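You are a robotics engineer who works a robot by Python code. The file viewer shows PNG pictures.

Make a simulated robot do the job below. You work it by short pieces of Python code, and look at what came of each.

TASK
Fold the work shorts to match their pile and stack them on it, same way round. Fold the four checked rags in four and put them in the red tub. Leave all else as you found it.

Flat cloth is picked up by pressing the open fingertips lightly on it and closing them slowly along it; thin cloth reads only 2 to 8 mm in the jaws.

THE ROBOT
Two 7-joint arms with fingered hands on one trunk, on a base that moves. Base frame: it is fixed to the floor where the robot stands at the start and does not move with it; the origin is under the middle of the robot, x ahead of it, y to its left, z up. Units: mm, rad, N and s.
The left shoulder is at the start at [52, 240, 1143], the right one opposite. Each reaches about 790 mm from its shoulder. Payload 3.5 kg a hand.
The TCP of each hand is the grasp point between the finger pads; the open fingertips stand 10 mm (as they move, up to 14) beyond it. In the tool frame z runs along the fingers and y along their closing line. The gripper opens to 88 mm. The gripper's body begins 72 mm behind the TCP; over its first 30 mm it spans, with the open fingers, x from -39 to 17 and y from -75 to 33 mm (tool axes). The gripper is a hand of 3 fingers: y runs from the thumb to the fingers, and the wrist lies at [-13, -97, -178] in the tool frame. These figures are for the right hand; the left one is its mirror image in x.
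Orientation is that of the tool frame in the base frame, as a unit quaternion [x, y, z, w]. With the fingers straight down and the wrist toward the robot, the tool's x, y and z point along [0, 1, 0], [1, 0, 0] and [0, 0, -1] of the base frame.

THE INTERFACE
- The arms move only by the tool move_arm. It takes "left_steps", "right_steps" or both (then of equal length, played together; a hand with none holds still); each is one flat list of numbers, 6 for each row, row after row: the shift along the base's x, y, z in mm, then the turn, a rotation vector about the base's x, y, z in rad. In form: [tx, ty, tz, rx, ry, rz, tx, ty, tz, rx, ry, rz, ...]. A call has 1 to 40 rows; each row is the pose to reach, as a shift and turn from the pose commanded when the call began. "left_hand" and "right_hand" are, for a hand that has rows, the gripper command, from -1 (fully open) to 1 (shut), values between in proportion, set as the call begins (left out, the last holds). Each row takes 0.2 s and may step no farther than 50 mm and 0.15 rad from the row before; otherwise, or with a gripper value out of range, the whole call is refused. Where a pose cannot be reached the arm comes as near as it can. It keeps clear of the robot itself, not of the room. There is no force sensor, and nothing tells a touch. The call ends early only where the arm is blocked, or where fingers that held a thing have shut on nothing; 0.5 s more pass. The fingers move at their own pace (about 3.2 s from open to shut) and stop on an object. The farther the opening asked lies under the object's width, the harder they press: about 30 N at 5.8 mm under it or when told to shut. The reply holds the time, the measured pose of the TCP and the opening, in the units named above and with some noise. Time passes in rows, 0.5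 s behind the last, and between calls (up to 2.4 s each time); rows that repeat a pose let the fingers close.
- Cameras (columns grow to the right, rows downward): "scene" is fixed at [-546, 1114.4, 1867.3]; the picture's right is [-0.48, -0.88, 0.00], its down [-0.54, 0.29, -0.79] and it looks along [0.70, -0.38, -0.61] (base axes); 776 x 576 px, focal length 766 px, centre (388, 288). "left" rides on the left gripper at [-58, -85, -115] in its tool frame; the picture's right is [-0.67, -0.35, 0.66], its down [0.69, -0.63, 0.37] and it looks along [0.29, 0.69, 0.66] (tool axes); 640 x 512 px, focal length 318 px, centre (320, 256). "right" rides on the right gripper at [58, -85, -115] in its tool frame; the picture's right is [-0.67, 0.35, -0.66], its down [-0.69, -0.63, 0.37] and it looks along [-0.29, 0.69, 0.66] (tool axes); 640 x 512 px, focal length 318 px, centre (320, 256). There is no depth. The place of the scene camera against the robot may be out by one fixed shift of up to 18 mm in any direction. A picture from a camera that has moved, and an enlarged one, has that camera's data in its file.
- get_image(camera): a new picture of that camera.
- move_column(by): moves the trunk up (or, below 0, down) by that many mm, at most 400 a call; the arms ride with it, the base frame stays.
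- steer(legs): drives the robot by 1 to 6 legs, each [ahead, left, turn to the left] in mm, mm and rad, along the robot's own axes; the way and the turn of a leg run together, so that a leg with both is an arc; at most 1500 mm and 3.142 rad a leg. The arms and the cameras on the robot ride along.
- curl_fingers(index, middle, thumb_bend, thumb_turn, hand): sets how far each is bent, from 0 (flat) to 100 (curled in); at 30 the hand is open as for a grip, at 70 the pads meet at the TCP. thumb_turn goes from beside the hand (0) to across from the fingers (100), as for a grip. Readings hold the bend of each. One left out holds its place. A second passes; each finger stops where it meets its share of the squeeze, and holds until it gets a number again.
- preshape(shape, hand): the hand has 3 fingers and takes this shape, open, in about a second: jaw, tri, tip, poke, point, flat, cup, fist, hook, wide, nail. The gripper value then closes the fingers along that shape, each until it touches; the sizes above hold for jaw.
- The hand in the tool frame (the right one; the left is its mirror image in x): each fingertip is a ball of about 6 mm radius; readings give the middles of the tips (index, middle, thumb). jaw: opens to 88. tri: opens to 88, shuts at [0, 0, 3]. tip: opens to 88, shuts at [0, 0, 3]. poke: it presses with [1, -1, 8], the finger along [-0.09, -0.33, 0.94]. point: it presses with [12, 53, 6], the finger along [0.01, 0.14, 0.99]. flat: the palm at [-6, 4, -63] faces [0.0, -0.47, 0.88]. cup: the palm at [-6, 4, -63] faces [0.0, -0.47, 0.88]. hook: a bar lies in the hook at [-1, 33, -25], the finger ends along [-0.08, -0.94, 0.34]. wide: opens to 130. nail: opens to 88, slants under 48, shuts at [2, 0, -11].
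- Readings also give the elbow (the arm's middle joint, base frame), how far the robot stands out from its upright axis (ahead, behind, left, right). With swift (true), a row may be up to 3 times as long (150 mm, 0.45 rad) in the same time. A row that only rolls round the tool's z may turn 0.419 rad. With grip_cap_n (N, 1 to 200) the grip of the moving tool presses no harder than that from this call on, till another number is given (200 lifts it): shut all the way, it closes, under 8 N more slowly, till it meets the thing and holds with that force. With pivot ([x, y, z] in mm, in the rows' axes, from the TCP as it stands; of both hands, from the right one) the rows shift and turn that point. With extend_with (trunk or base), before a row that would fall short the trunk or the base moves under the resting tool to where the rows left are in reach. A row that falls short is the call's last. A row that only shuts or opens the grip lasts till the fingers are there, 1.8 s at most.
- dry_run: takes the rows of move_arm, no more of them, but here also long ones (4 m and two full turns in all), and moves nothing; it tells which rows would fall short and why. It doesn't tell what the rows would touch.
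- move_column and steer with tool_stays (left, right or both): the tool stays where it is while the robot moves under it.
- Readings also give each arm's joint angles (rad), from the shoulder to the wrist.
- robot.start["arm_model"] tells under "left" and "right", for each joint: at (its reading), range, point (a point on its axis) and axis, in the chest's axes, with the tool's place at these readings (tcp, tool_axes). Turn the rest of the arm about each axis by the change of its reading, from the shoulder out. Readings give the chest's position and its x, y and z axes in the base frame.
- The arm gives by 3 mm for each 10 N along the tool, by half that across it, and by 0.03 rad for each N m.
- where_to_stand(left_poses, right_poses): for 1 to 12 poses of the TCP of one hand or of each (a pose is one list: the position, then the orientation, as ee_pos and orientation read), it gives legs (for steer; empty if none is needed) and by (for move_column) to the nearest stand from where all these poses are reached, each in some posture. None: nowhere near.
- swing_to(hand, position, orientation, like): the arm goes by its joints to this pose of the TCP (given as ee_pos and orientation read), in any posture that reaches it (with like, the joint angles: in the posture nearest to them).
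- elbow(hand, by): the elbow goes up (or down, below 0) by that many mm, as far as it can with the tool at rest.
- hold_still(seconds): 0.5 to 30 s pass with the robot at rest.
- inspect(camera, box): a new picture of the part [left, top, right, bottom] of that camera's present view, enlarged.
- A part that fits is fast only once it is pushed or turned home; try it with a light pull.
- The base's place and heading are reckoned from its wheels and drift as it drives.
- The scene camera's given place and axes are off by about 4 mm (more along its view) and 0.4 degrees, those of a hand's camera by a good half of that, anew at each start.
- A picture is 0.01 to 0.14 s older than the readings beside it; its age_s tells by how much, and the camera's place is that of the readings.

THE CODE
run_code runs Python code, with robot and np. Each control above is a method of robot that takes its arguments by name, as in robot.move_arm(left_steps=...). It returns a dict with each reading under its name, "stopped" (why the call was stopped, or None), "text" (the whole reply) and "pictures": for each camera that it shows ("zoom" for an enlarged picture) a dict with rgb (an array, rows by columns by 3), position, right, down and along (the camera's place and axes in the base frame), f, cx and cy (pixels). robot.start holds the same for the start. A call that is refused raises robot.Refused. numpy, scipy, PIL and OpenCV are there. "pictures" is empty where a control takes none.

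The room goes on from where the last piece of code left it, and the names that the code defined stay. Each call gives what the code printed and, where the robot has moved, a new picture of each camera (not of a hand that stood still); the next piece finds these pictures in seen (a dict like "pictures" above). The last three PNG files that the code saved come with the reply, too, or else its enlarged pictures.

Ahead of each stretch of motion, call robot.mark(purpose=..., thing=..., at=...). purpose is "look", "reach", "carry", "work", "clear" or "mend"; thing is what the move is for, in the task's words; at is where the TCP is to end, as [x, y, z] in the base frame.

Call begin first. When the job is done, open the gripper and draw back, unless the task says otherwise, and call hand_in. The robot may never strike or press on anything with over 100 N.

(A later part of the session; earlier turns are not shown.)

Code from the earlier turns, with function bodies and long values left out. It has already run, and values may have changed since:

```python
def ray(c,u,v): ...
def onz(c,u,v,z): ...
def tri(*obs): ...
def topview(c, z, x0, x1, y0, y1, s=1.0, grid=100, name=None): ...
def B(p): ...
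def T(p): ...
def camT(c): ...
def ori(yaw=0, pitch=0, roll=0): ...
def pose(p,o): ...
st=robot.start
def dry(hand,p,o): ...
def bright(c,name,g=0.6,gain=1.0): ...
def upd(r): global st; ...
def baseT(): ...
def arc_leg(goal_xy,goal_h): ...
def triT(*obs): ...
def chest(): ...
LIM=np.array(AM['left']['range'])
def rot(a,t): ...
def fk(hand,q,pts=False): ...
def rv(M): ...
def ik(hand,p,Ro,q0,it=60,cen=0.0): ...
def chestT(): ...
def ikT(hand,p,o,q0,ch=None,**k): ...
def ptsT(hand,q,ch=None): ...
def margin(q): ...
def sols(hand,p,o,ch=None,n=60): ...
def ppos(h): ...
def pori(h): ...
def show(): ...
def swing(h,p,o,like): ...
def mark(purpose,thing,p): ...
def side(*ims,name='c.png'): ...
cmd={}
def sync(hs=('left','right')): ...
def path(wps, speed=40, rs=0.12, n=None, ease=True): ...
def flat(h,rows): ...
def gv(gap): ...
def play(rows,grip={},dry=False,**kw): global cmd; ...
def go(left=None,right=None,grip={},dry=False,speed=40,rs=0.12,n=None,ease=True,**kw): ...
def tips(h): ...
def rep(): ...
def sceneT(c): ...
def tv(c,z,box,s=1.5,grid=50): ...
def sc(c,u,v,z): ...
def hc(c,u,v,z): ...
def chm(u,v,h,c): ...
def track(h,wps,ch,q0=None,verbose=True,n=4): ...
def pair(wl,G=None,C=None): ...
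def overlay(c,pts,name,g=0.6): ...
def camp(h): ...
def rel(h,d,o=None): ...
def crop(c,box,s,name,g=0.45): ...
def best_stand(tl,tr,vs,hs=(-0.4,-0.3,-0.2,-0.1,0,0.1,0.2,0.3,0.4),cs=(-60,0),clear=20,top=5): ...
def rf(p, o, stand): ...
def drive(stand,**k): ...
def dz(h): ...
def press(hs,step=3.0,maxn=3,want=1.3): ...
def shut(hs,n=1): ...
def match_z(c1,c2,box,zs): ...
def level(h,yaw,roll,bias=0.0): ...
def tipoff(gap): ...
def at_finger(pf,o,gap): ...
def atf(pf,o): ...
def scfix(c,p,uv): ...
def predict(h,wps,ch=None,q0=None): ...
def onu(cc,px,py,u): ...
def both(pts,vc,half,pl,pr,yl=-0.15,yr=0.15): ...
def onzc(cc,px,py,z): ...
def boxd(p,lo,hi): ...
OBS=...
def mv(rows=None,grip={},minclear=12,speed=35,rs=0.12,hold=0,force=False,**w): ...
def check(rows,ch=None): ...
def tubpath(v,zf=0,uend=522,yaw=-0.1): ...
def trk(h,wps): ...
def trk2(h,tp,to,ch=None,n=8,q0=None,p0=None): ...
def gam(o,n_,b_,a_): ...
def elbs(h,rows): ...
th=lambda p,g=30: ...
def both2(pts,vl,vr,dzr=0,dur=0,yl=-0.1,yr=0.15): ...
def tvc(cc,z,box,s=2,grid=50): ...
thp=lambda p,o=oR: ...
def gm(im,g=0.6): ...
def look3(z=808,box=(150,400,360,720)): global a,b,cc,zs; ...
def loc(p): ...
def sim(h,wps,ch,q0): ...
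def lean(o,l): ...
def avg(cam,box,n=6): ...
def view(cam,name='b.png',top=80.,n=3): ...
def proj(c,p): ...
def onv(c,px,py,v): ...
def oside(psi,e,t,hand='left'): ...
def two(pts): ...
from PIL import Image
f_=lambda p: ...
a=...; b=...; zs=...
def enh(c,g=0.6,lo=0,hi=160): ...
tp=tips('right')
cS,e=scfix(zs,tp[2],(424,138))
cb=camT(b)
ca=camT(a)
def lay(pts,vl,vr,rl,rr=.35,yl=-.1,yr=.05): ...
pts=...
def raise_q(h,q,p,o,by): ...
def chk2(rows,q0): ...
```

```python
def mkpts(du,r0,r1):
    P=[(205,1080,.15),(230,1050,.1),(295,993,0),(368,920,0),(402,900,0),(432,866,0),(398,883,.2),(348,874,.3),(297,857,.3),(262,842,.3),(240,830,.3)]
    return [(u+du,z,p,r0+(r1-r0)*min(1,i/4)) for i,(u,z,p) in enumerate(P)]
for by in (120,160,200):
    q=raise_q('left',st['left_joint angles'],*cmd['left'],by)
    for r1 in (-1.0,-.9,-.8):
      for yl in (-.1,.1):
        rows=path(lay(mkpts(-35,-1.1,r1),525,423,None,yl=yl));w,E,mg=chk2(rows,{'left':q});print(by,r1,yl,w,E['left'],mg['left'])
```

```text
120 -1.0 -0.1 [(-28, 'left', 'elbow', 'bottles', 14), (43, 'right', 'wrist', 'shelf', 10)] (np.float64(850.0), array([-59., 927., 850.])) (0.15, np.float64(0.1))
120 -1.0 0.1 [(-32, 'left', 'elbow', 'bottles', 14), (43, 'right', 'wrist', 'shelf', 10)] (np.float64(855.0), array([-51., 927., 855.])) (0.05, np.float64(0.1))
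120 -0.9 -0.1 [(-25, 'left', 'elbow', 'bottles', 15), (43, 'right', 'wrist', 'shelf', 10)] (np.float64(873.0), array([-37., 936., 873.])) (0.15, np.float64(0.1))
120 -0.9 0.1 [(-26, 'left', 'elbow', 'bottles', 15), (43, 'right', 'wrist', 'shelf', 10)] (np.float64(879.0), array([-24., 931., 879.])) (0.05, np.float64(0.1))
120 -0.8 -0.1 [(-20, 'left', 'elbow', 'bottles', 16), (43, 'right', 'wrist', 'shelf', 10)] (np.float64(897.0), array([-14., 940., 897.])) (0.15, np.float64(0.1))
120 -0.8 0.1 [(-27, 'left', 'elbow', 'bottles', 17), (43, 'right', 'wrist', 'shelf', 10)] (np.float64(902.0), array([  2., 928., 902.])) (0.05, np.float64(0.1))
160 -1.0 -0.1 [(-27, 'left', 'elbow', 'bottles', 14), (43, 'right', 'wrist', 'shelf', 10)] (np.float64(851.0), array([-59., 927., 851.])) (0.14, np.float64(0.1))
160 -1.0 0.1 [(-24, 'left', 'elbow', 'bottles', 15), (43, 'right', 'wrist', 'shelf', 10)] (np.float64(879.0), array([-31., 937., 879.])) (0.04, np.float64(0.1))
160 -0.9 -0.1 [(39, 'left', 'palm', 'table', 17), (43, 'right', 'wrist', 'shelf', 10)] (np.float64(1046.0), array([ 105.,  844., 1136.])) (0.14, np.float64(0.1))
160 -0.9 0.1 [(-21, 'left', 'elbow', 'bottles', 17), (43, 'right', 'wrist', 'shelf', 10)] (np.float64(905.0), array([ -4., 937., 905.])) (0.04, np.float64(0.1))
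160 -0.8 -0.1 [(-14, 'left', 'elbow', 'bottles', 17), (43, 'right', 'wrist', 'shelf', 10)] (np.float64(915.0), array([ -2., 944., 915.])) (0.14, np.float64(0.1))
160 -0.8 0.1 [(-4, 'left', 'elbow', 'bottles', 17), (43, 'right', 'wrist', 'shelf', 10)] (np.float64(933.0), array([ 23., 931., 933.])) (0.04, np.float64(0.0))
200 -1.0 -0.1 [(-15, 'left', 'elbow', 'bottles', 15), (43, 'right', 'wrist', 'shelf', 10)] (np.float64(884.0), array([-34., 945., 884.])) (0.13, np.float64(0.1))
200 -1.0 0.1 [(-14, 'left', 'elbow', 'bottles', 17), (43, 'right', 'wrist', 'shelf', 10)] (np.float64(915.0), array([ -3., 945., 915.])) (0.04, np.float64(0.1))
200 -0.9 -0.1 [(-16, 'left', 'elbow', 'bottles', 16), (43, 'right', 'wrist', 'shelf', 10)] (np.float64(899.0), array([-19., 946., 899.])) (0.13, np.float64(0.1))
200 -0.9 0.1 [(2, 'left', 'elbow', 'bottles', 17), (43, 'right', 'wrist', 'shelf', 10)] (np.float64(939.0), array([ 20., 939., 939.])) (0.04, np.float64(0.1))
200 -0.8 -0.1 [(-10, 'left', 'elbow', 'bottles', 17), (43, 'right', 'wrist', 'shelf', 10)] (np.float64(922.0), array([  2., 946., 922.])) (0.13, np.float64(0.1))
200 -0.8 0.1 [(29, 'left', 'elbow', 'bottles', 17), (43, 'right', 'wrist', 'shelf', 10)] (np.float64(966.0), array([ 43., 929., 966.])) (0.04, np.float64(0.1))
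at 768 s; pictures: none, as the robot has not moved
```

```python
def endq(h,rows,q):
    for p,o in rows:q,e,a=ikT(h,p,o,q,None,it=20)
    return q
for r1 in (-1.05,-.9):
    P=mkpts(-30,-1.15,r1);rows=path(lay(P,545,443,None,yl=-.1))
    print(r1,len(rows['left']),elbs('left',rows['left'])[:,2],[int(p[2]) for p,o in rows['left']])
    for k in (4,6):
        q=endq('left',rows['left'][:k+1],np.array(st['left_joint angles']))
        for by in (150,220,300):
            q2=raise_q('left',q,*rows['left'][k],by)
            w,E,mg=chk2({'left':rows['left'][k+1:]},{'left':q2});print('  ',k,by,q2.round(2),ptsT('left',q2)[3].round(),w,E['left'],mg['left'])
```

```text
-1.05 17 [991. 969. 949. 940. 935. 930. 920. 914. 917. 916. 909. 894. 873. 853. 835. 819. 813.] [1115, 1092, 1065, 1036, 1011, 984, 955, 928, 907, 877, 869, 882, 878, 868, 855, 839, 830]
   4 150 [ 1.46  1.22 -1.14  2.09  1.07 -0.45  2.03] [  31.  974. 1086.] [(18, 'left', 'wrist', 'table', 11)] (np.float64(1043.0), array([  56.,  943., 1043.])) (0.41, np.float64(0.1))
   4 220 [ 1.84  1.26 -1.62  2.09  0.46 -0.24  2.69] [  31.  962. 1156.] [(-14, 'left', 'fore', 'bottles', 11)] (np.float64(909.0), array([-30., 964., 909.])) (0.35, np.float64(0.1))
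   4 300 [ 1.95  1.26 -1.75  2.09  0.17 -0.23  3.  ] [  31.  955. 1173.] [(-7, 'left', 'fore', 'bottles', 11)] (np.float64(935.0), array([-12., 969., 935.])) (0.02, np.float64(0.1))
   6 150 [ 1.49  1.09 -1.29  1.82  1.26 -0.29  1.69] [  55.  948. 1070.] [(18, 'left', 'wrist', 'table', 9)] (np.float64(979.0), array([  54.,  945., 1039.])) (0.48, np.float64(0.1))
   6 220 [ 1.79  1.11 -1.71  1.82  0.02 -0.08  3.  ] [  62.  932. 1133.] [(-5, 'left', 'fore', 'bottles', 9)] (np.float64(940.0), array([ -9., 969., 940.])) (0.04, np.float64(0.1))
   6 300 [ 1.79  1.11 -1.71  1.82  0.02 -0.08  3.  ] [  62.  932. 1133.] [(-5, 'left', 'fore', 'bottles', 9)] (np.float64(940.0), array([ -9., 969., 940.])) (0.04, np.float64(0.1))
-0.9 17 [991. 969. 954. 950. 947. 942. 933. 928. 932. 932. 924. 909. 887. 864. 845. 828. 821.] [1115, 1092, 1065, 1036, 1011, 984, 955, 928, 907, 877, 869, 882, 878, 868, 855, 839, 830]
   4 150 [ 1.52  1.22 -1.18  2.09  1.13 -0.5   2.01] [  33.  971. 1097.] [(39, 'left', 'palm', 'table', 11)] (np.float64(1033.0), array([  95.,  874., 1128.])) (0.27, np.float64(0.1))
   4 220 [ 1.91  1.26 -1.66  2.09  0.65 -0.28  2.52] [  31.  957. 1167.] [(4, 'left', 'elbow', 'bottles', 11)] (np.float64(930.0), array([-12., 965., 930.])) (0.41, np.float64(0.1))
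   4 300 [ 2.08  1.24 -1.87  2.09  0.2  -0.23  3.  ] [  30.  945. 1196.] [(33, 'left', 'fore', 'bottles', 11)] (np.float64(995.0), array([ 27., 963., 995.])) (0.02, np.float64(0.1))
   6 150 [ 1.55  1.1  -1.32  1.83  1.28 -0.38  1.71] [  58.  944. 1084.] [(39, 'left', 'palm', 'table', 9)] (np.float64(1032.0), array([  95.,  874., 1129.])) (0.27, np.float64(0.1))
   6 220 [ 1.89  1.1  -1.79  1.83  0.56 -0.12  2.49] [  63.  924. 1154.] [(8, 'left', 'fore', 'bottles', 9)] (np.float64(939.0), array([ -6., 966., 939.])) (0.41, np.float64(0.1))
   6 300 [ 1.95  1.09 -1.87  1.83  0.07 -0.1   3.  ] [  63.  917. 1165.] [(36, 'left', 'fore', 'bottles', 9)] (np.float64(1002.0), array([  31.,  961., 1002.])) (0.03, np.float64(0.1))
at 768 s; pictures: none, as the robot has not moved
```

```python
E0=175
mark('work','grey checked rag',(E0+225,545,865))
P1=[(E0+2,1070,.15,-1.2),(E0+29,1042,.1,-1.2),(E0+62,1013,.05,-1.15)]
ok=mv(**lay(P1,545,442,None),speed=32)
print(T(np.array(st['left_elbow'])).round())
if ok:
    upd(robot.elbow(hand='left',by=140));print(T(np.array(st['left_elbow'])).round(),np.round(st['left_joint angles'],2));rep()
    P2=[(E0+91,988,0,-1.1),(E0+160,919,0,-1.05),(E0+193,900,0,-1.0),(E0+225,866,0,-1.0)]
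    P3=[(E0+189,882,.2,-1),(E0+142,873,.3,-1),(E0+96,856,.3,-1),(E0+65,841,.3,-1),(E0+45,832,.3,-1)]
    print(chk2(path(lay(P2+P3,545,442,None)),{}))
```

```text
[(-13, 'left', 'elbow', 'bottles', 4), (94, 'right', 'knuckle', 'shelf', 6)] every row is in reach
left  {'left': (array([ 0.94,  0.79, -0.41,  2.09,  1.33, -1.02,  1.69]), array([ 19., 929., 924.])), 'right': (array([ 1.64,  1.16, -0.99,  2.12,  1.62, -1.49,  1.9 ]), array([  48.,   96., 1120.]))}
NOT MOVED
[  15.  976. 1000.]
at 768 s; pictures: scene
```

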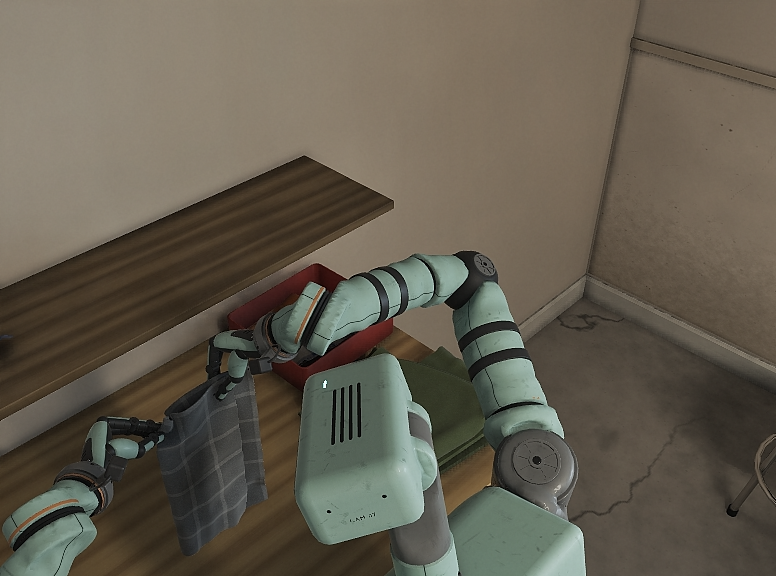

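```python
upd(robot.elbow(hand='left',by=150));print(T(np.array(st['left_elbow'])).round(),np.round(st['left_joint angles'],2));rep()
P2=[(E0+91,988,0,-1.1),(E0+160,919,0,-1.05),(E0+193,900,0,-1.0),(E0+225,866,0,-1.0)]
P3=[(E0+189,882,.2,-1),(E0+142,873,.3,-1),(E0+96,856,.3,-1),(E0+65,841,.3,-1),(E0+45,832,.3,-1)]
rows=path(lay(P1+P2+P3,545,442,None));print(chk2(rows,{}));print(elbs('left',rows['left']))
rows=path(lay(P1+P2,545,442,None));print(chk2(rows,{}))
```

```text
[ -40. 1019. 1147.] [ 1.59  1.54 -0.98  2.25  1.54 -0.46  1.77]
left cmd z 1125.0 dev [-0.5 -0.3 -0.1] gap 0.0 [71.0, 72.0, 67.0, 100.0] tips z [1128.1 1115.5 1122.5] rot [-4.  2. -5.]
right cmd z 1128.0 dev [-0.1  0.4 -0.5] gap 0.0 [70.0, 71.0, 70.0, 100.0] tips z [1126.4 1120.7 1124. ] rot [ 5.  1. -4.]
([(28, 'left', 'wrist', 'table', 16), (39, 'right', 'elbow', 'pile', 16)], {'left': (np.float64(1071.0), array([  71.,  926., 1071.])), 'right': (np.float64(960.0), array([ 11.,  84., 960.]))}, {'left': (0.16, np.float64(0.1)), 'right': (0.2, np.float64(0.1))})
[[ -28. 1012. 1138.]
 [  -3. 1001. 1108.]
 [   5.  997. 1080.]
 [  15.  989. 1074.]
 [  28.  978. 1081.]
 [  42.  962. 1093.]
 [  55.  948. 1090.]
 [  69.  928. 1095.]
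 [  90.  883. 1135.]
 [ 107.  839. 1133.]
 [ 112.  831. 1113.]
 [  95.  882. 1082.]
 [  84.  905. 1075.]
 [  80.  912. 1087.]
 [  76.  919. 1086.]
 [  73.  924. 1077.]
 [  71.  926. 1071.]]
([(77, 'left', 'palm', 'table', 10), (41, 'right', 'wrist', 'shelf', 9)], {'left': (np.float64(1074.0), array([ 114.,  821., 1119.])), 'right': (np.float64(1023.0), array([  93.,  173., 1023.]))}, {'left': (0.16, np.float64(0.1)), 'right': (0.2, np.float64(0.0))})
at 770 s; pictures: scene
```

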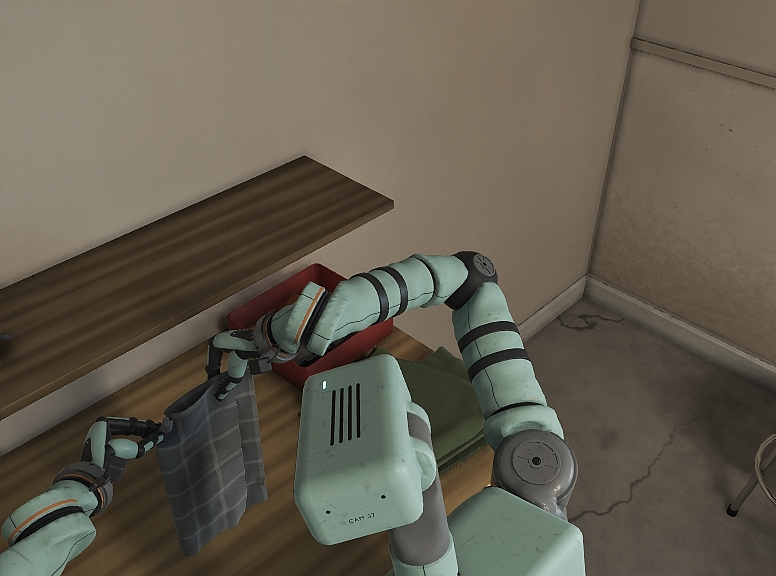

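```python
mark('work','grey checked rag',(E0+225,545,865))
ok=mv(**lay(P1+P2[:2],545,442,None),speed=32)
print(T(np.array(st['left_elbow'])).round(),T(np.array(st['right_elbow'])).round(),np.round(st['left_joint angles'],2));rep()
look3(808,(100,340,400,640))
```

```text
[  76.  917. 1103.] [  73.  130. 1052.] [ 1.71  1.01 -1.65  1.65  1.18 -0.03  1.74]
left cmd z 919.0 dev [ 1.1 -0.9  0.1] gap 0.0 [71.0, 72.0, 67.0, 100.0] tips z [921.8 909.9 917.9] rot [-3.  1.  0.]
right cmd z 922.0 dev [-0.5  0.1 -0.8] gap 0.0 [70.0, 71.0, 70.0, 100.0] tips z [919.5 914.5 919. ] rot [ 4. -5.  1.]
at 773 s; pictures: scene, right, left, c.png, a.png, b.png
```

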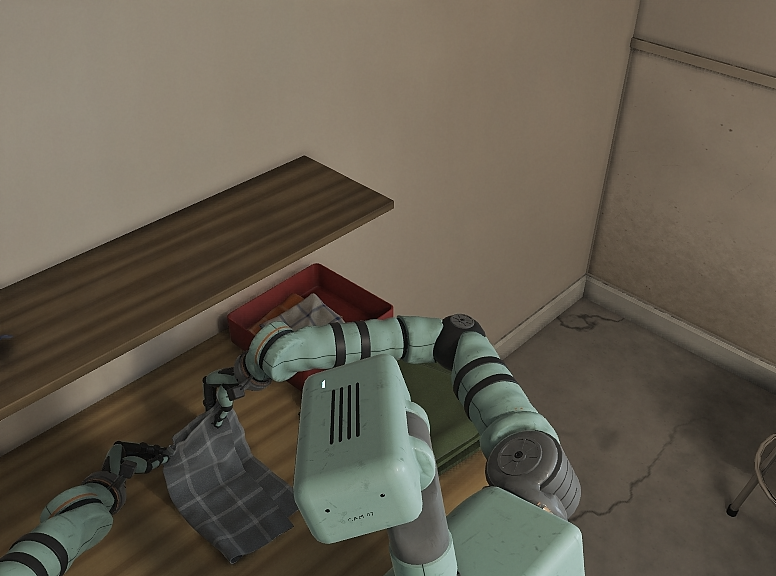

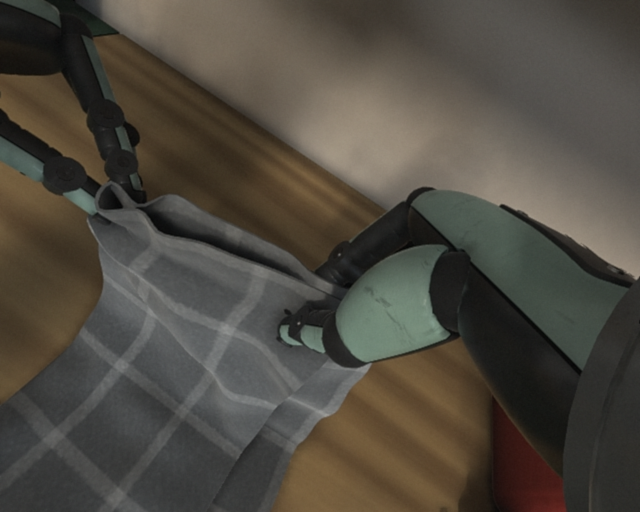

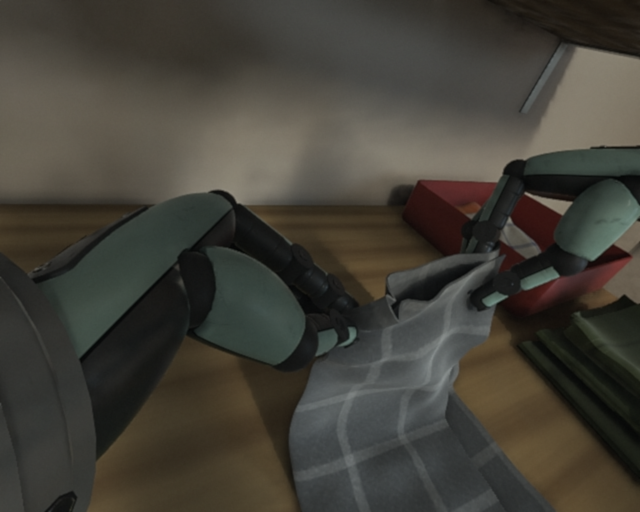

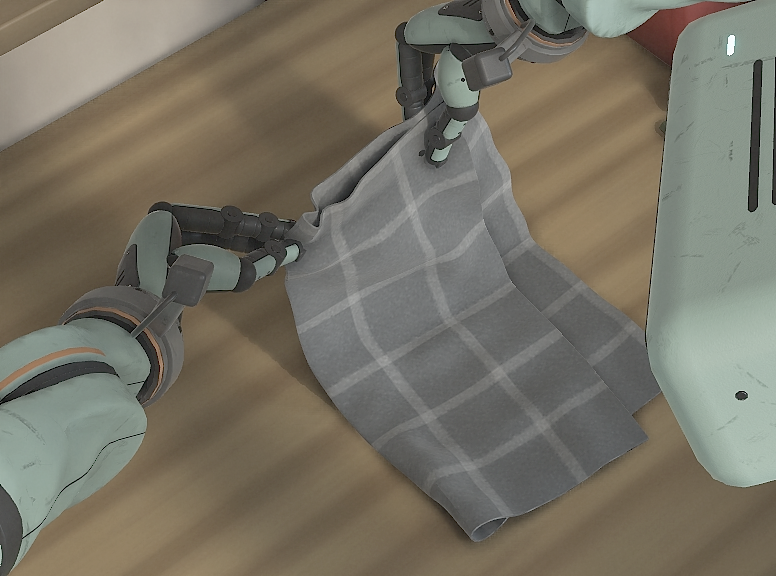

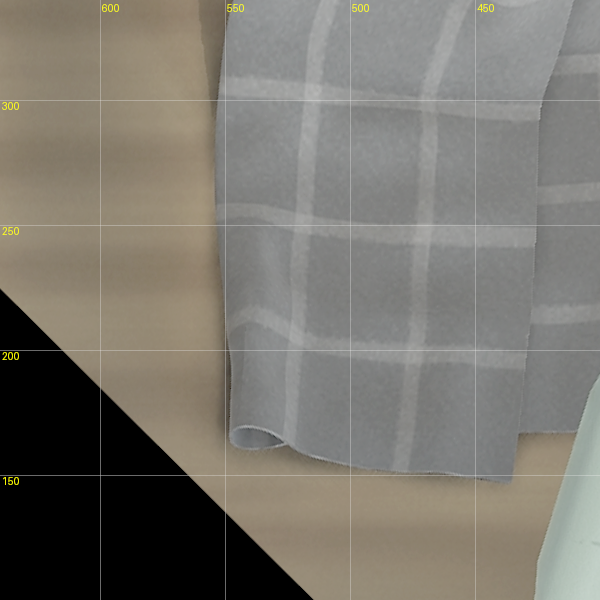

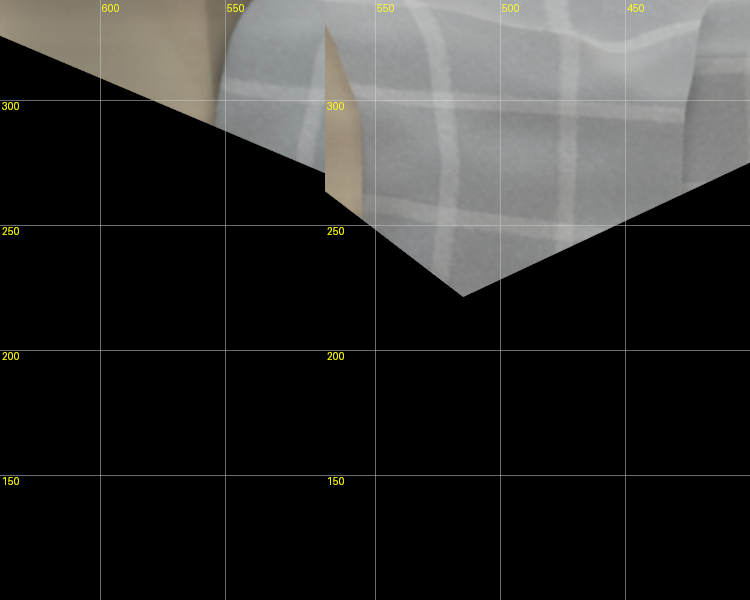

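```python
mark('work','grey checked rag',(205,547,833))
P3=[(325,893,.15,-1.05),(285,873,.3,-1.05),(248,853,.3,-1.0),(215,836,.3,-1.0)]
rows=path(lay(P3,547,444,None),26);print(chk2(rows,{}))
ok=mv(rows)
print(T(np.array(st['left_elbow'])).round(),T(np.array(st['right_elbow'])).round(),np.round(st['left_joint angles'],2));rep()
look3(808,(100,340,400,640))
```

```text
([(-12, 'left', 'elbow', 'bottles', 4), (41, 'right', 'elbow', 'pile', 7)], {'left': (np.float64(882.0), array([-45., 954., 882.])), 'right': (np.float64(963.0), array([ 15.,  84., 963.]))}, {'left': (0.46, np.float64(0.1)), 'right': (0.21, np.float64(0.0))})
[(-12, 'left', 'elbow', 'bottles', 4), (41, 'right', 'elbow', 'pile', 7)] every row is in reach
left  {'left': (array([ 0.68,  0.85, -0.78,  2.05,  0.45, -0.44,  1.66]), array([-45., 954., 882.])), 'right': (array([ 1.04,  1.01, -1.05,  2.3 ,  0.64, -1.39,  2.03]), array([ 15.,  84., 963.]))}
NOT MOVED
[  76.  917. 1103.] [  73.  130. 1052.] [ 1.71  1.01 -1.65  1.65  1.18 -0.03  1.74]
left cmd z 919.0 dev [ 1.1 -0.9  0.1] gap 0.0 [71.0, 72.0, 67.0, 100.0] tips z [921.8 909.9 917.9] rot [-3.  1.  0.]
right cmd z 922.0 dev [-0.5  0.1 -0.8] gap 0.0 [70.0, 71.0, 70.0, 100.0] tips z [919.5 914.5 919. ] rot [ 4. -5.  1.]
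at 773 s; pictures: scene, c.png, a.png, b.png
```

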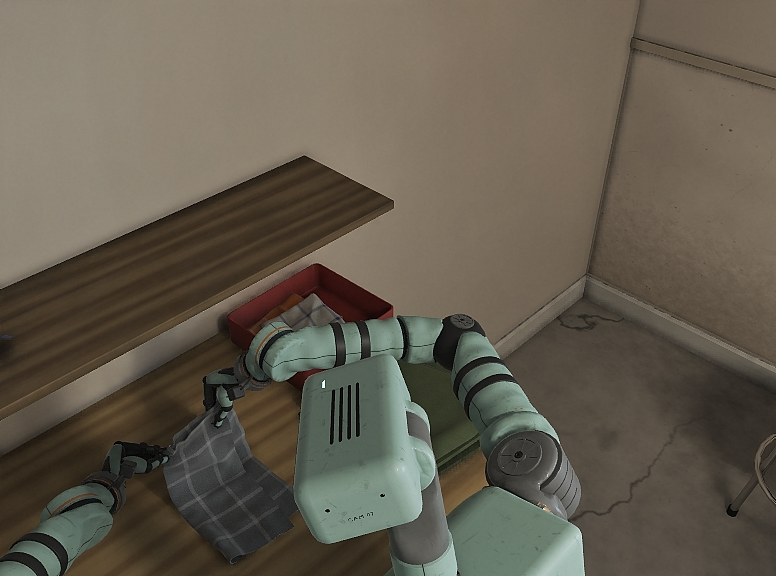

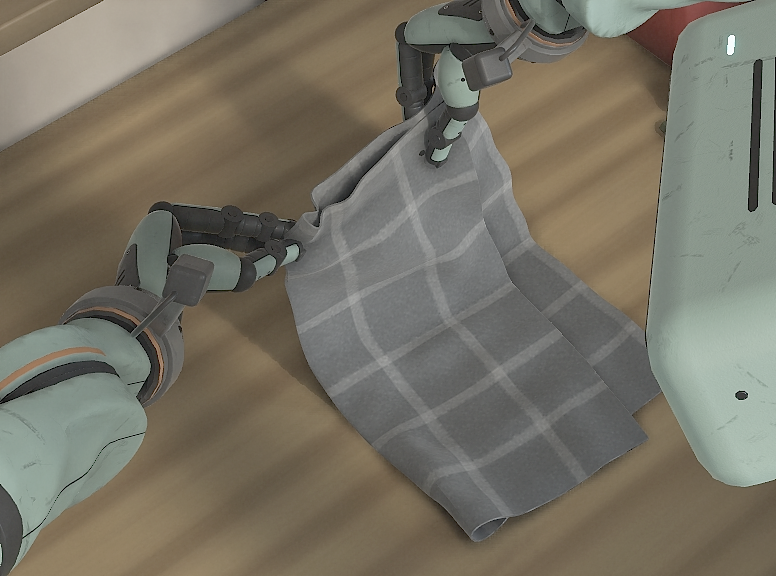

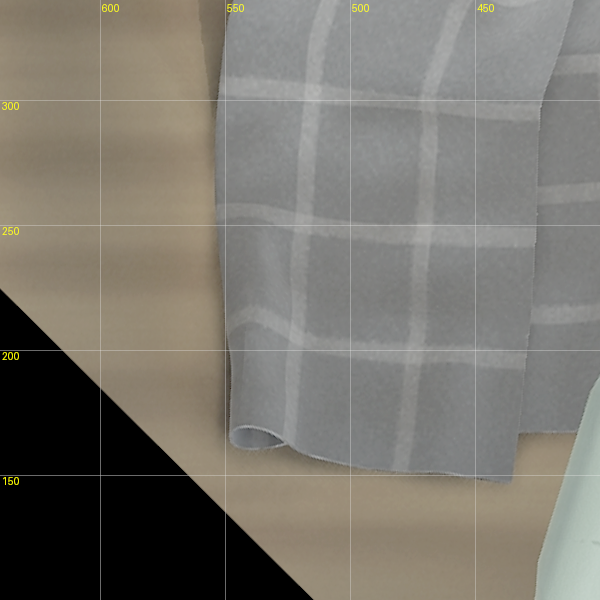

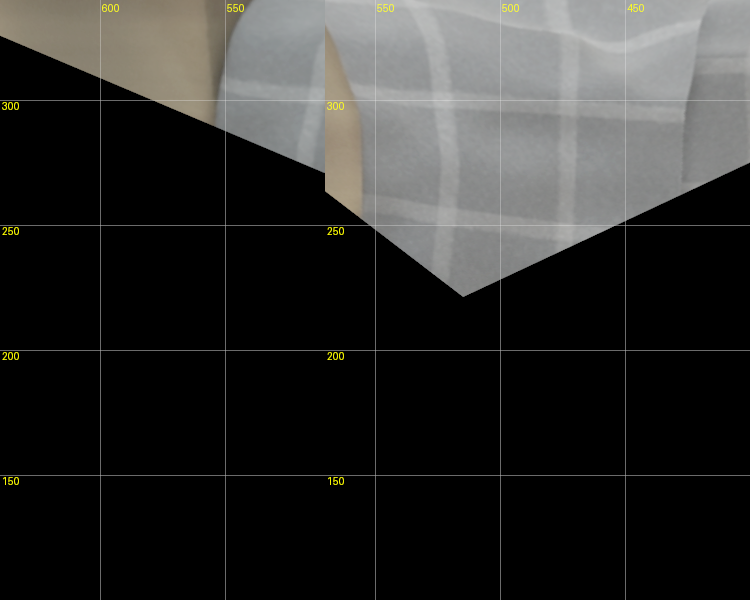

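```python
for first in [(345,900,0,-.95),(335,900,0,-.9),(330,897,.05,-.9),(355,895,0,-1.0)]:
  for yl in (-.1,-.25):
    for r1 in (-1.0,-.9):
        P3=[first,(285,873,.25,r1),(248,853,.3,r1),(215,836,.3,r1)]
        rows=path(lay(P3,547,444,None,yl=yl),26);w,E,mg=chk2({'left':rows['left']},{})
        q=np.array(st['left_joint angles']);q6=[]
        for p,o in rows['left']:
            q,e,a=ikT('left',p,o,q,None,it=20);q6.append(round(q[5],2))
        print(first,yl,r1,w,E['left'][0],E['left'][1],np.array(q6))
```

```text
(345, 900, 0, -0.95) -0.1 -1.0 [(-12, 'left', 'fore', 'bottles', 7)] 891.0 [-39. 958. 891.] [ 0.01 -0.15 -0.29 -0.34 -0.37 -0.39 -0.42 -0.43]
(345, 900, 0, -0.95) -0.1 -0.9 [(-6, 'left', 'elbow', 'bottles', 6)] 908.0 [-24. 961. 908.] [ 0.01 -0.18 -0.36 -0.46 -0.5  -0.53 -0.56 -0.57]
(345, 900, 0, -0.95) -0.25 -1.0 [(-15, 'left', 'fore', 'bottles', 8)] 903.0 [-29. 960. 903.] [ 0.23  0.42  0.37  0.21 -0.08 -0.17 -0.22 -0.27 -0.28]
(345, 900, 0, -0.95) -0.25 -0.9 [(-4, 'left', 'fore', 'bottles', 8)] 913.0 [-21. 962. 913.] [ 0.23  0.42  0.33  0.04 -0.26 -0.31 -0.35 -0.38 -0.4 ]
(335, 900, 0, -0.9) -0.1 -1.0 [(-11, 'left', 'fore', 'bottles', 7)] 900.0 [-33. 961. 900.] [-0.05 -0.18 -0.28 -0.33 -0.35 -0.38 -0.4  -0.42]
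(335, 900, 0, -0.9) -0.1 -0.9 [(-2, 'left', 'elbow', 'bottles', 7)] 919.0 [-18. 964. 919.] [-0.05 -0.18 -0.34 -0.44 -0.48 -0.52 -0.55 -0.56]
(335, 900, 0, -0.9) -0.25 -1.0 [(-15, 'left', 'fore', 'bottles', 8)] 903.0 [-29. 960. 903.] [ 0.14  0.31  0.31  0.15 -0.05 -0.17 -0.22 -0.27 -0.28]
(335, 900, 0, -0.9) -0.25 -0.9 [(-2, 'left', 'fore', 'bottles', 8)] 917.0 [-19. 963. 917.] [ 0.14  0.31  0.29 -0.01 -0.24 -0.3  -0.33 -0.37 -0.39]
(330, 897, 0.05, -0.9) -0.1 -1.0 [(-11, 'left', 'fore', 'bottles', 7)] 900.0 [-33. 961. 900.] [-0.09 -0.27 -0.31 -0.33 -0.35 -0.38 -0.4  -0.42]
(330, 897, 0.05, -0.9) -0.1 -0.9 [(-2, 'left', 'elbow', 'bottles', 7)] 917.0 [-19. 963. 917.] [-0.09 -0.27 -0.37 -0.45 -0.49 -0.52 -0.55 -0.57]
(330, 897, 0.05, -0.9) -0.25 -1.0 [(-14, 'left', 'fore', 'bottles', 7)] 908.0 [-26. 962. 908.] [ 0.11  0.24  0.18 -0.   -0.12 -0.19 -0.24 -0.26]
(330, 897, 0.05, -0.9) -0.25 -0.9 [(-2, 'left', 'fore', 'bottles', 7)] 919.0 [-18. 964. 919.] [ 0.11  0.24  0.13 -0.19 -0.27 -0.32 -0.36 -0.38]
(355, 895, 0, -1.0) -0.1 -1.0 [(-12, 'left', 'elbow', 'bottles', 6)] 882.0 [-45. 954. 882.] [ 0.08  0.1  -0.17 -0.31 -0.37 -0.4  -0.41 -0.43 -0.44]
(355, 895, 0, -1.0) -0.1 -0.9 [(-9, 'left', 'elbow', 'bottles', 6)] 899.0 [-30. 958. 899.] [ 0.08  0.09 -0.22 -0.39 -0.49 -0.52 -0.54 -0.57 -0.58]
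(355, 895, 0, -1.0) -0.25 -1.0 [(32, 'left', 'wrist', 'table', 8)] 1040.0 [  48.  954. 1040.] [0.31 0.53 0.43 0.28 0.14 0.23 0.34 0.42 0.45]
(355, 895, 0, -1.0) -0.25 -0.9 [(-3, 'left', 'fore', 'bottles', 8)] 915.0 [-20. 963. 915.] [ 0.31  0.53  0.39  0.13 -0.24 -0.3  -0.34 -0.38 -0.39]
at 773 s; pictures: none, as the robot has not moved
```

```python
P3=[(328,895,.1,-1.0),(300,880,.25,-.95)]
rows=path(lay(P3,547,444,None),26);print(chk2(rows,{}),elbs('left',rows['left']))
ok=mv(rows)
print(T(np.array(st['left_elbow'])).round(),T(np.array(st['right_elbow'])).round(),np.round(st['left_joint angles'],2));rep()
P3=[(275,868,.3,-.95),(248,853,.3,-.95),(215,836,.3,-.95)]
rows=path(lay(P3,547,444,None),26);print(chk2(rows,{}))
for by in (60,100,140):
    q=raise_q('left',st['left_joint angles'],*cmd['left'],by);print(by,q.round(2),chk2(rows,{'left':q}))
```

```text
([(32, 'left', 'elbow', 'bottles', 3), (83, 'right', 'elbow', 'pile', 3)], {'left': (np.float64(969.0), array([ 34., 945., 969.])), 'right': (np.float64(1006.0), array([  50.,  104., 1006.]))}, {'left': (0.69, np.float64(0.0)), 'right': (0.51, np.float64(0.0))}) [[  74.  923. 1075.]
 [  62.  934. 1025.]
 [  44.  941.  985.]
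 [  34.  945.  969.]]
[ 33. 946. 970.] [  45.  104. 1004.] [ 1.12  0.94 -1.02  1.84  0.65 -0.4   1.78]
left cmd z 880.0 dev [-0.1 -1.2 -0.4] gap 0.0 [71.0, 72.0, 67.0, 100.0] tips z [881.9 870.7 875.5] rot [-0.  1. -0.]
right cmd z 883.0 dev [-0.3  0.3 -0.5] gap 0.0 [70.0, 71.0, 70.0, 100.0] tips z [881.4 876.3 877.9] rot [ 7. -4. -2.]
([(-8, 'left', 'elbow', 'bottles', 2), (38, 'right', 'elbow', 'pile', 4)], {'left': (np.float64(897.0), array([-34., 959., 897.])), 'right': (np.float64(960.0), array([ 12.,  85., 960.]))}, {'left': (0.44, np.float64(0.0)), 'right': (0.22, np.float64(0.0))})
60 [ 1.37  1.03 -1.37  1.83  0.02 -0.3   2.55] ([(18, 'left', 'fore', 'bottles', 4), (38, 'right', 'elbow', 'pile', 4)], {'left': (np.float64(969.0), array([ 10., 969., 969.])), 'right': (np.float64(960.0), array([ 12.,  85., 960.]))}, {'left': (0.43, np.float64(0.0)), 'right': (0.22, np.float64(0.0))})
100 [ 1.52  1.04 -1.57  1.83 -0.32 -0.34  3.  ] ([(39, 'left', 'wrist', 'table', 4), (38, 'right', 'elbow', 'pile', 4)], {'left': (np.float64(1018.0), array([  38.,  960., 1018.])), 'right': (np.float64(960.0), array([ 12.,  85., 960.]))}, {'left': (0.0, np.float64(0.0)), 'right': (0.22, np.float64(0.0))})
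140 [ 1.52  1.04 -1.57  1.83 -0.32 -0.34  3.  ] ([(39, 'left', 'wrist', 'table', 4), (38, 'right', 'elbow', 'pile', 4)], {'left': (np.float64(1018.0), array([  38.,  960., 1018.])), 'right': (np.float64(960.0), array([ 12.,  85., 960.]))}, {'left': (0.0, np.float64(0.0)), 'right': (0.22, np.float64(0.0))})
at 775 s; pictures: scene, right, left
```

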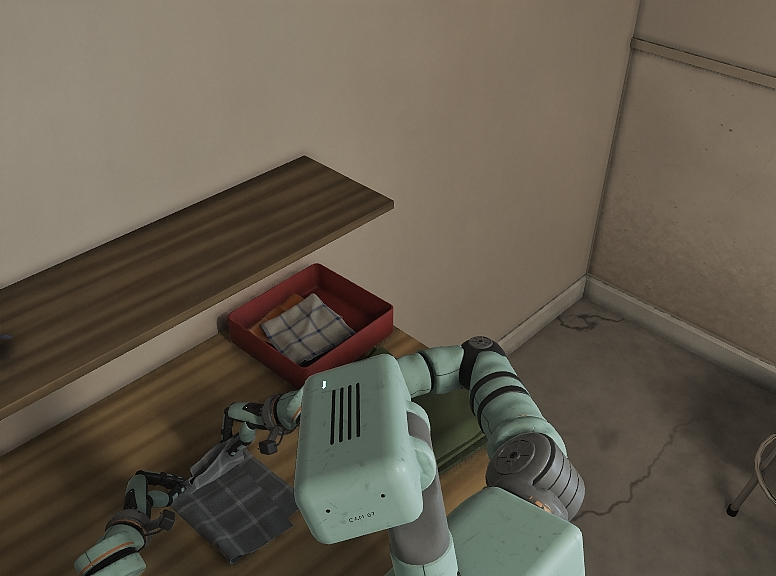

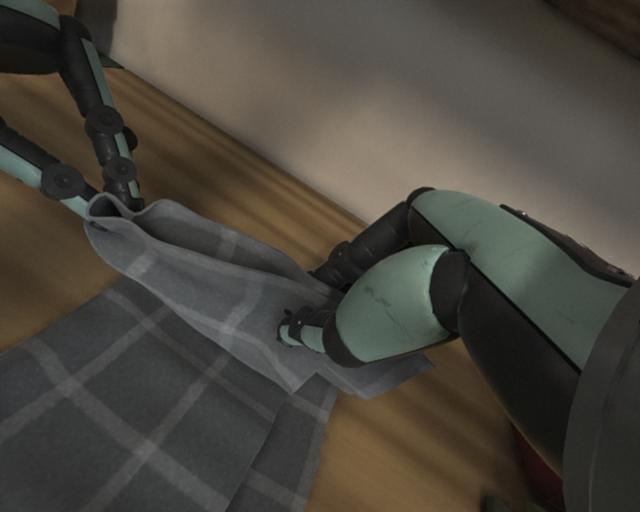

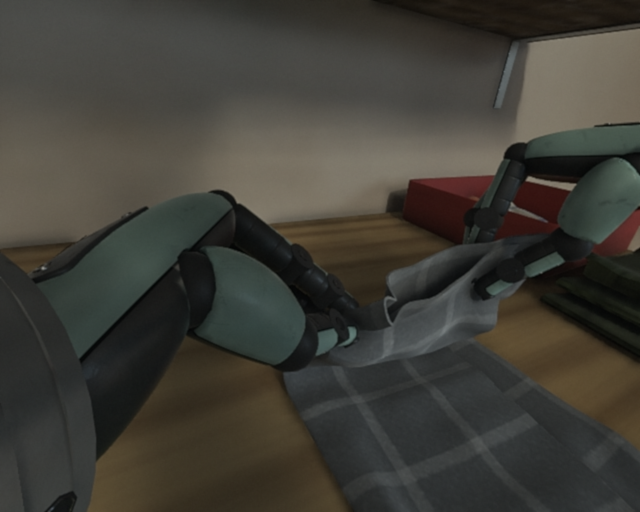

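```python
upd(robot.elbow(hand='left',by=90));print(T(np.array(st['left_elbow'])).round(),np.round(st['left_joint angles'],2))
P3=[(275,868,.3,-.95),(248,853,.3,-.95),(213,835,.3,-.95)]
rows=path(lay(P3,547,444,None),26);print(chk2(rows,{}))
ok=mv(rows,minclear=20)
print(T(np.array(st['left_elbow'])).round(),T(np.array(st['right_elbow'])).round(),np.round(st['left_joint angles'],2));rep()
look3(815,(100,340,400,640))
```

```text
[  61.  940. 1055.] [ 1.49  1.04 -1.53  1.85 -0.22 -0.34  2.89]
([(35, 'left', 'fore', 'bottles', 4), (37, 'right', 'elbow', 'pile', 4)], {'left': (np.float64(1005.0), array([  31.,  964., 1005.])), 'right': (np.float64(958.0), array([ 13.,  84., 958.]))}, {'left': (0.1, np.float64(0.0)), 'right': (0.21, np.float64(0.0))})
[ 13. 970. 976.] [  7.  83. 959.] [ 1.09  1.05 -1.3   2.1  -0.22 -0.55  2.65]
left cmd z 835.0 dev [-1.3 -1.4 -0.4] gap 0.0 [71.0, 72.0, 67.0, 100.0] tips z [837.  825.7 830.2] rot [-6.  2.  2.]
right cmd z 838.0 dev [-0.9 -0.1 -0.3] gap 0.0 [70.0, 71.0, 70.0, 100.0] tips z [836.7 831.6 832.4] rot [ 8.  0. -1.]
at 778 s; pictures: scene, right, left, c.png, a.png, b.png
```

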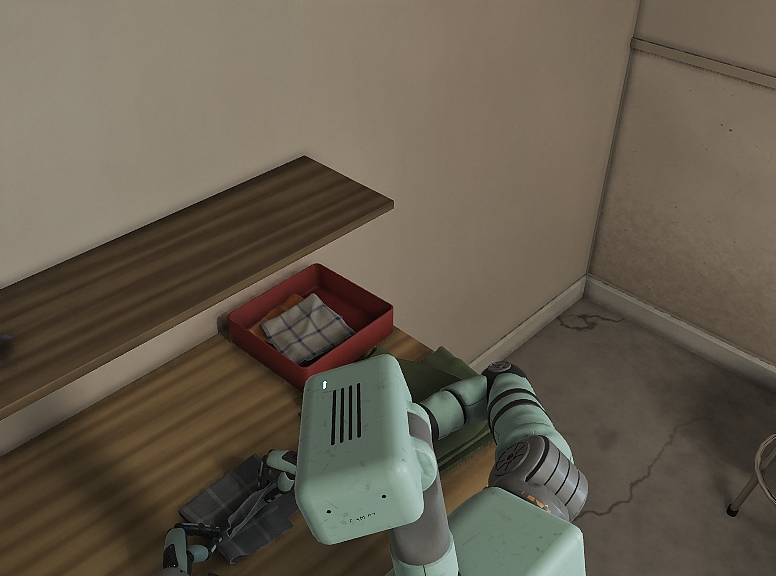

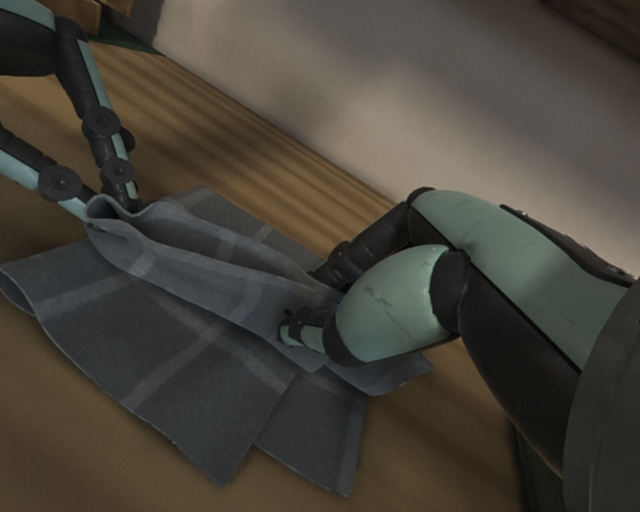

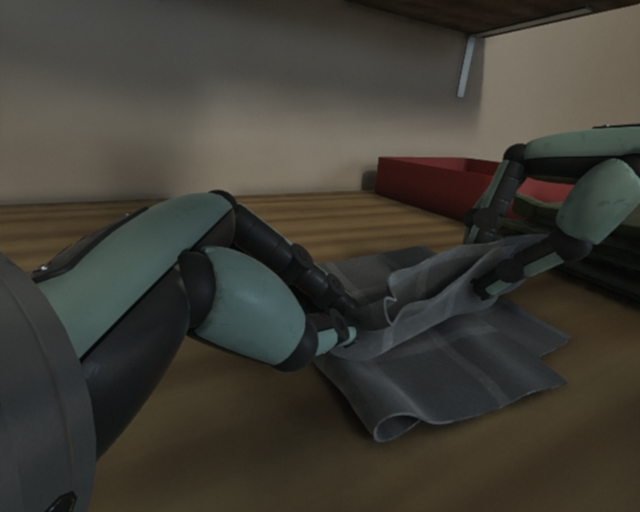

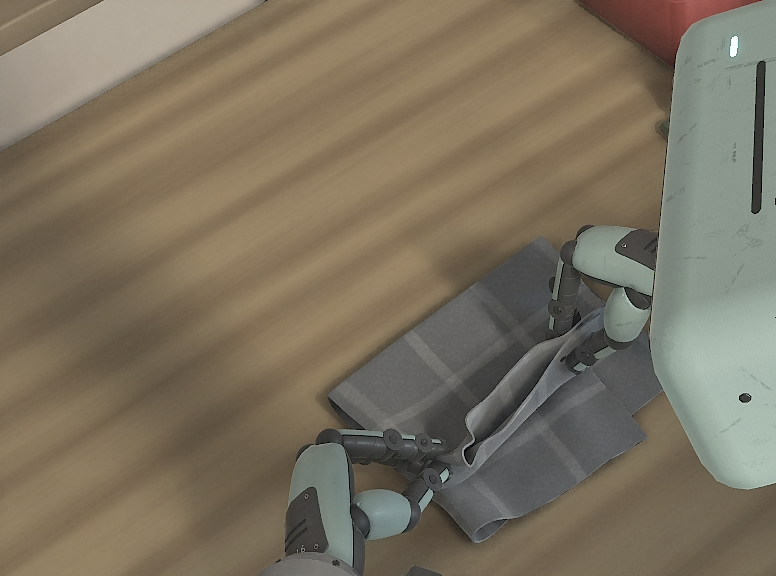

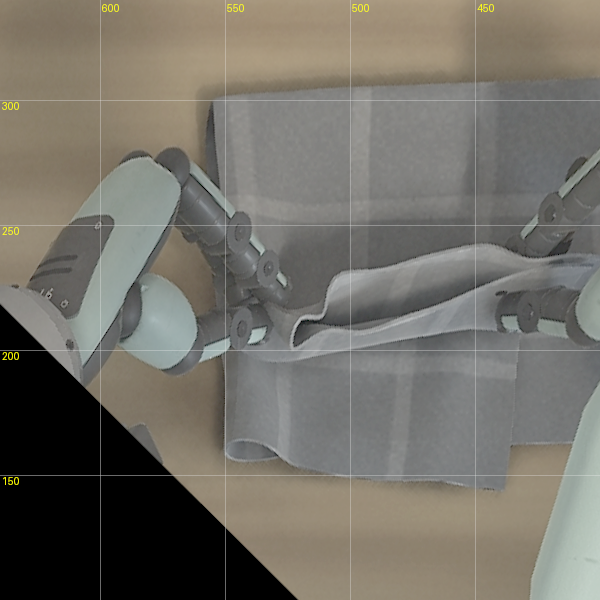

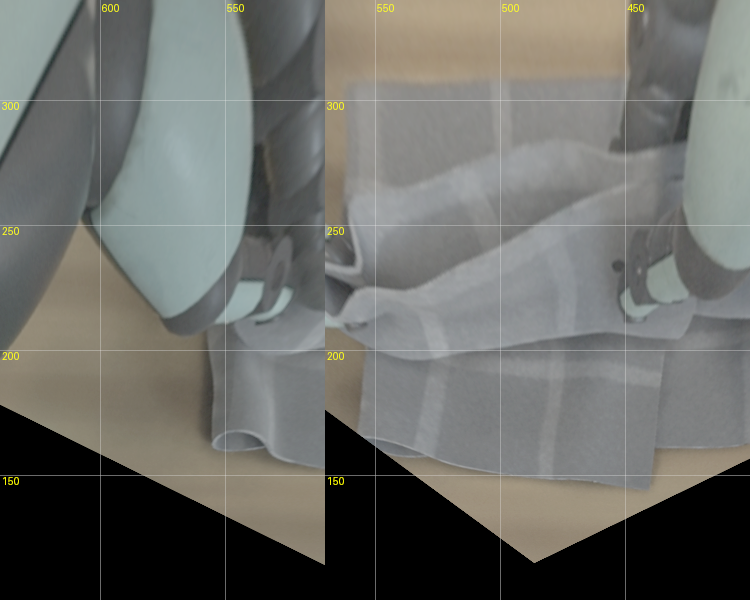

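```python
rows=path(dict(left=[((197,548,836),ori(-.1,.45,-.92))],right=[((196,444,834),ori(.05,.5,.35))]),12,.08);print(chk2(rows,{}))
ok=mv(rows,minclear=15)
rep();print(T(np.array(st['left_elbow'])).round(),T(np.array(st['right_elbow'])).round())
a=avg('left',[250,200,640,480],3);b=avg('right',[0,150,460,512],3);enh(a,.8,10,120).save('a.png');enh(b,.8,10,120).save('b.png')
```

```text
([(4, 'left', 'fore', 'bottles', 3), (17, 'right', 'elbow', 'pile', 3)], {'left': (np.float64(954.0), array([ -4., 974., 954.])), 'right': (np.float64(927.0), array([-15.,  80., 927.]))}, {'left': (0.35, np.float64(0.1)), 'right': (0.14, np.float64(0.0))})
[(4, 'left', 'fore', 'bottles', 3), (17, 'right', 'elbow', 'pile', 3)] every row is in reach
left  {'left': (array([ 0.97,  1.04, -1.24,  2.15, -0.41, -0.62,  2.64]), array([ -4., 974., 954.])), 'right': (array([ 0.87,  0.97, -1.07,  2.37,  0.26, -1.4 ,  2.06]), array([-15.,  80., 927.]))}
NOT MOVED
left cmd z 835.0 dev [-1.3 -1.4 -0.4] gap 0.0 [71.0, 72.0, 67.0, 100.0] tips z [837.  825.7 830.2] rot [-6.  2.  2.]
right cmd z 838.0 dev [-0.9 -0.1 -0.3] gap 0.0 [70.0, 71.0, 70.0, 100.0] tips z [836.7 831.6 832.4] rot [ 8.  0. -1.]
[ 13. 970. 976.] [  7.  83. 959.]
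at 778 s; pictures: scene, a.png, b.png
```

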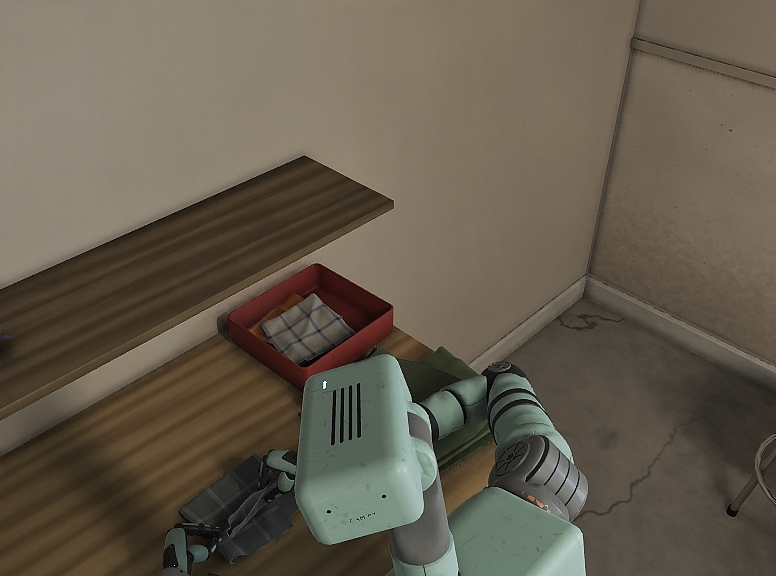

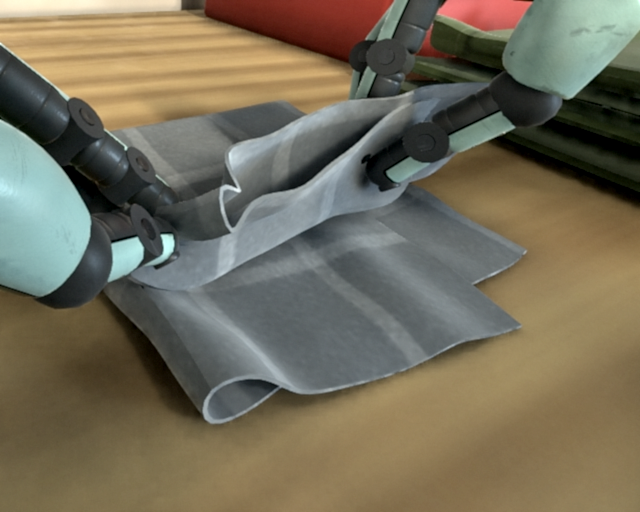

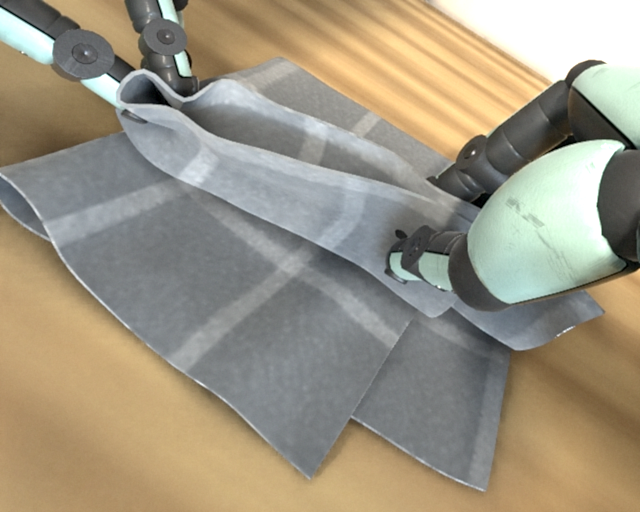

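```python
ca,cb=camT(a),camT(b)
print('near top stripe1',tri((ca,252,205),(cb,207,143)))
print('near top stripe2',tri((ca,356,146),(cb,367,179)))
print('far top stripe',tri((ca,285,127),(cb,316,120)))
print('near bottom corner',tri((ca,520,326),(cb,311,477)),'far',tri((ca,526,252),(cb,484,490)))
print('belly',tri((ca,215,277),(cb,183,178)))
for L_ in [((195,548,840),ori(-.1,.3,-.85)),((195,548,840),ori(-.1,.4,-.8)),((195,548,840),ori(0.0,.4,-.8))]:
    rows=path(dict(left=[L_],right=[((194,444,838),ori(.05,.42,.35))]),12,.08);print(chk2(rows,{}))
```

```text
near top stripe1 (array([194.3, 517.5, 840.2]), [1.6, 1.6])
near top stripe2 (array([201.2, 470.5, 851.3]), [2.0, 2.0])
far top stripe (array([209.2, 494.7, 856.5]), [0.1, 0.1])
near bottom corner (array([150.5, 439.1, 803.5]), [0.9, 0.9]) far (array([171.5, 391.1, 802.7]), [0.6, 0.6])
belly (array([197.4, 524.8, 816.4]), [0.4, 0.4])
([(32, 'left', 'fore', 'bottles', 0), (23, 'right', 'elbow', 'pile', 1)], {'left': (np.float64(989.0), array([ 23., 969., 998.])), 'right': (np.float64(938.0), array([ -6.,  81., 938.]))}, {'left': (0.31, np.float64(0.0)), 'right': (0.13, np.float64(0.0))})
([(24, 'left', 'fore', 'bottles', 0), (23, 'right', 'elbow', 'pile', 3)], {'left': (np.float64(980.0), array([ 19., 968., 986.])), 'right': (np.float64(938.0), array([ -6.,  81., 938.]))}, {'left': (0.29, np.float64(0.1)), 'right': (0.13, np.float64(0.1))})
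([(24, 'left', 'fore', 'bottles', 0), (23, 'right', 'elbow', 'pile', 3)], {'left': (np.float64(973.0), array([ 20., 961., 973.])), 'right': (np.float64(938.0), array([ -6.,  81., 938.]))}, {'left': (0.26, np.float64(0.0)), 'right': (0.13, np.float64(0.1))})
at 778 s; pictures: none, as the robot has not moved
```

```python
rows=path(dict(left=[((194,549,837),ori(-.1,.36,-.84))],right=[((193,444,836),ori(.05,.42,.35))]),12,.08)
ok=mv(rows,minclear=15)
rep()
if ok:
    mark('clear','grey checked rag',(175,600,900))
    rows=path(dict(left=[((186,570,845),ori(-.1,.33,-.8)),((180,610,890),ori(-.1,.25,-.6)),((180,650,950),ori(-.1,.15,-.4))],right=[((183,440,852),ori(.05,.38,.35)),((175,430,895),ori(.05,.25,.3)),((190,430,955),ori(.1,.1,.2))]),26)
    ok=mv(rows,grip={'left':gv(36),'right':gv(36)},hold=6,minclear=15)
    rep();print(T(np.array(st['left_elbow'])).round(),T(np.array(st['right_elbow'])).round())
    look3(812,(100,340,400,640))
```

```text
[(26, 'left', 'fore', 'bottles', 0), (22, 'right', 'elbow', 'pile', 1)] every row is in reach
left  {'left': (array([ 1.12,  1.07, -1.36,  2.21, -0.14, -0.74,  2.59]), array([ 16., 971., 986.])), 'right': (array([ 0.91,  0.98, -1.05,  2.38,  0.41, -1.44,  2.06]), array([ -7.,  81., 937.]))}
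left cmd z 837.0 dev [-1.2 -1.8 -0.4] gap 0.0 [71.0, 72.0, 67.0, 100.0] tips z [838.4 828.2 831.6] rot [-1. -1.  5.]
right cmd z 836.0 dev [-0.8  0.6 -0.3] gap 0.0 [70.0, 71.0, 70.0, 100.0] tips z [836.1 830.  829.5] rot [ 7. -2. -1.]
[(28, 'left', 'fore', 'bottles', 5), (21, 'right', 'elbow', 'pile', 0)] every row is in reach
left  {'left': (array([ 1.82,  1.5 , -1.54,  2.46,  1.09, -0.97,  2.03]), array([ -26., 1004., 1162.])), 'right': (array([ 1.39,  1.08, -0.86,  2.35,  1.5 , -1.79,  2.02]), array([  48.,   92., 1055.]))}
left cmd z 950.0 dev [-0.2 -1.1 -0.3] gap 36.9 [54.0, 53.0, 53.0, 100.0] tips z [952.9 947.1 944. ] rot [-5.  2.  0.]
right cmd z 955.0 dev [-0.2  0.  -0.3] gap 36.3 [54.0, 53.0, 53.0, 100.0] tips z [955.6 951.7 950.3] rot [ 2. -1. -4.]
[ -26. 1006. 1161.] [  45.   91. 1063.]
at 783 s; pictures: scene, right, left, c.png, a.png, b.png
```

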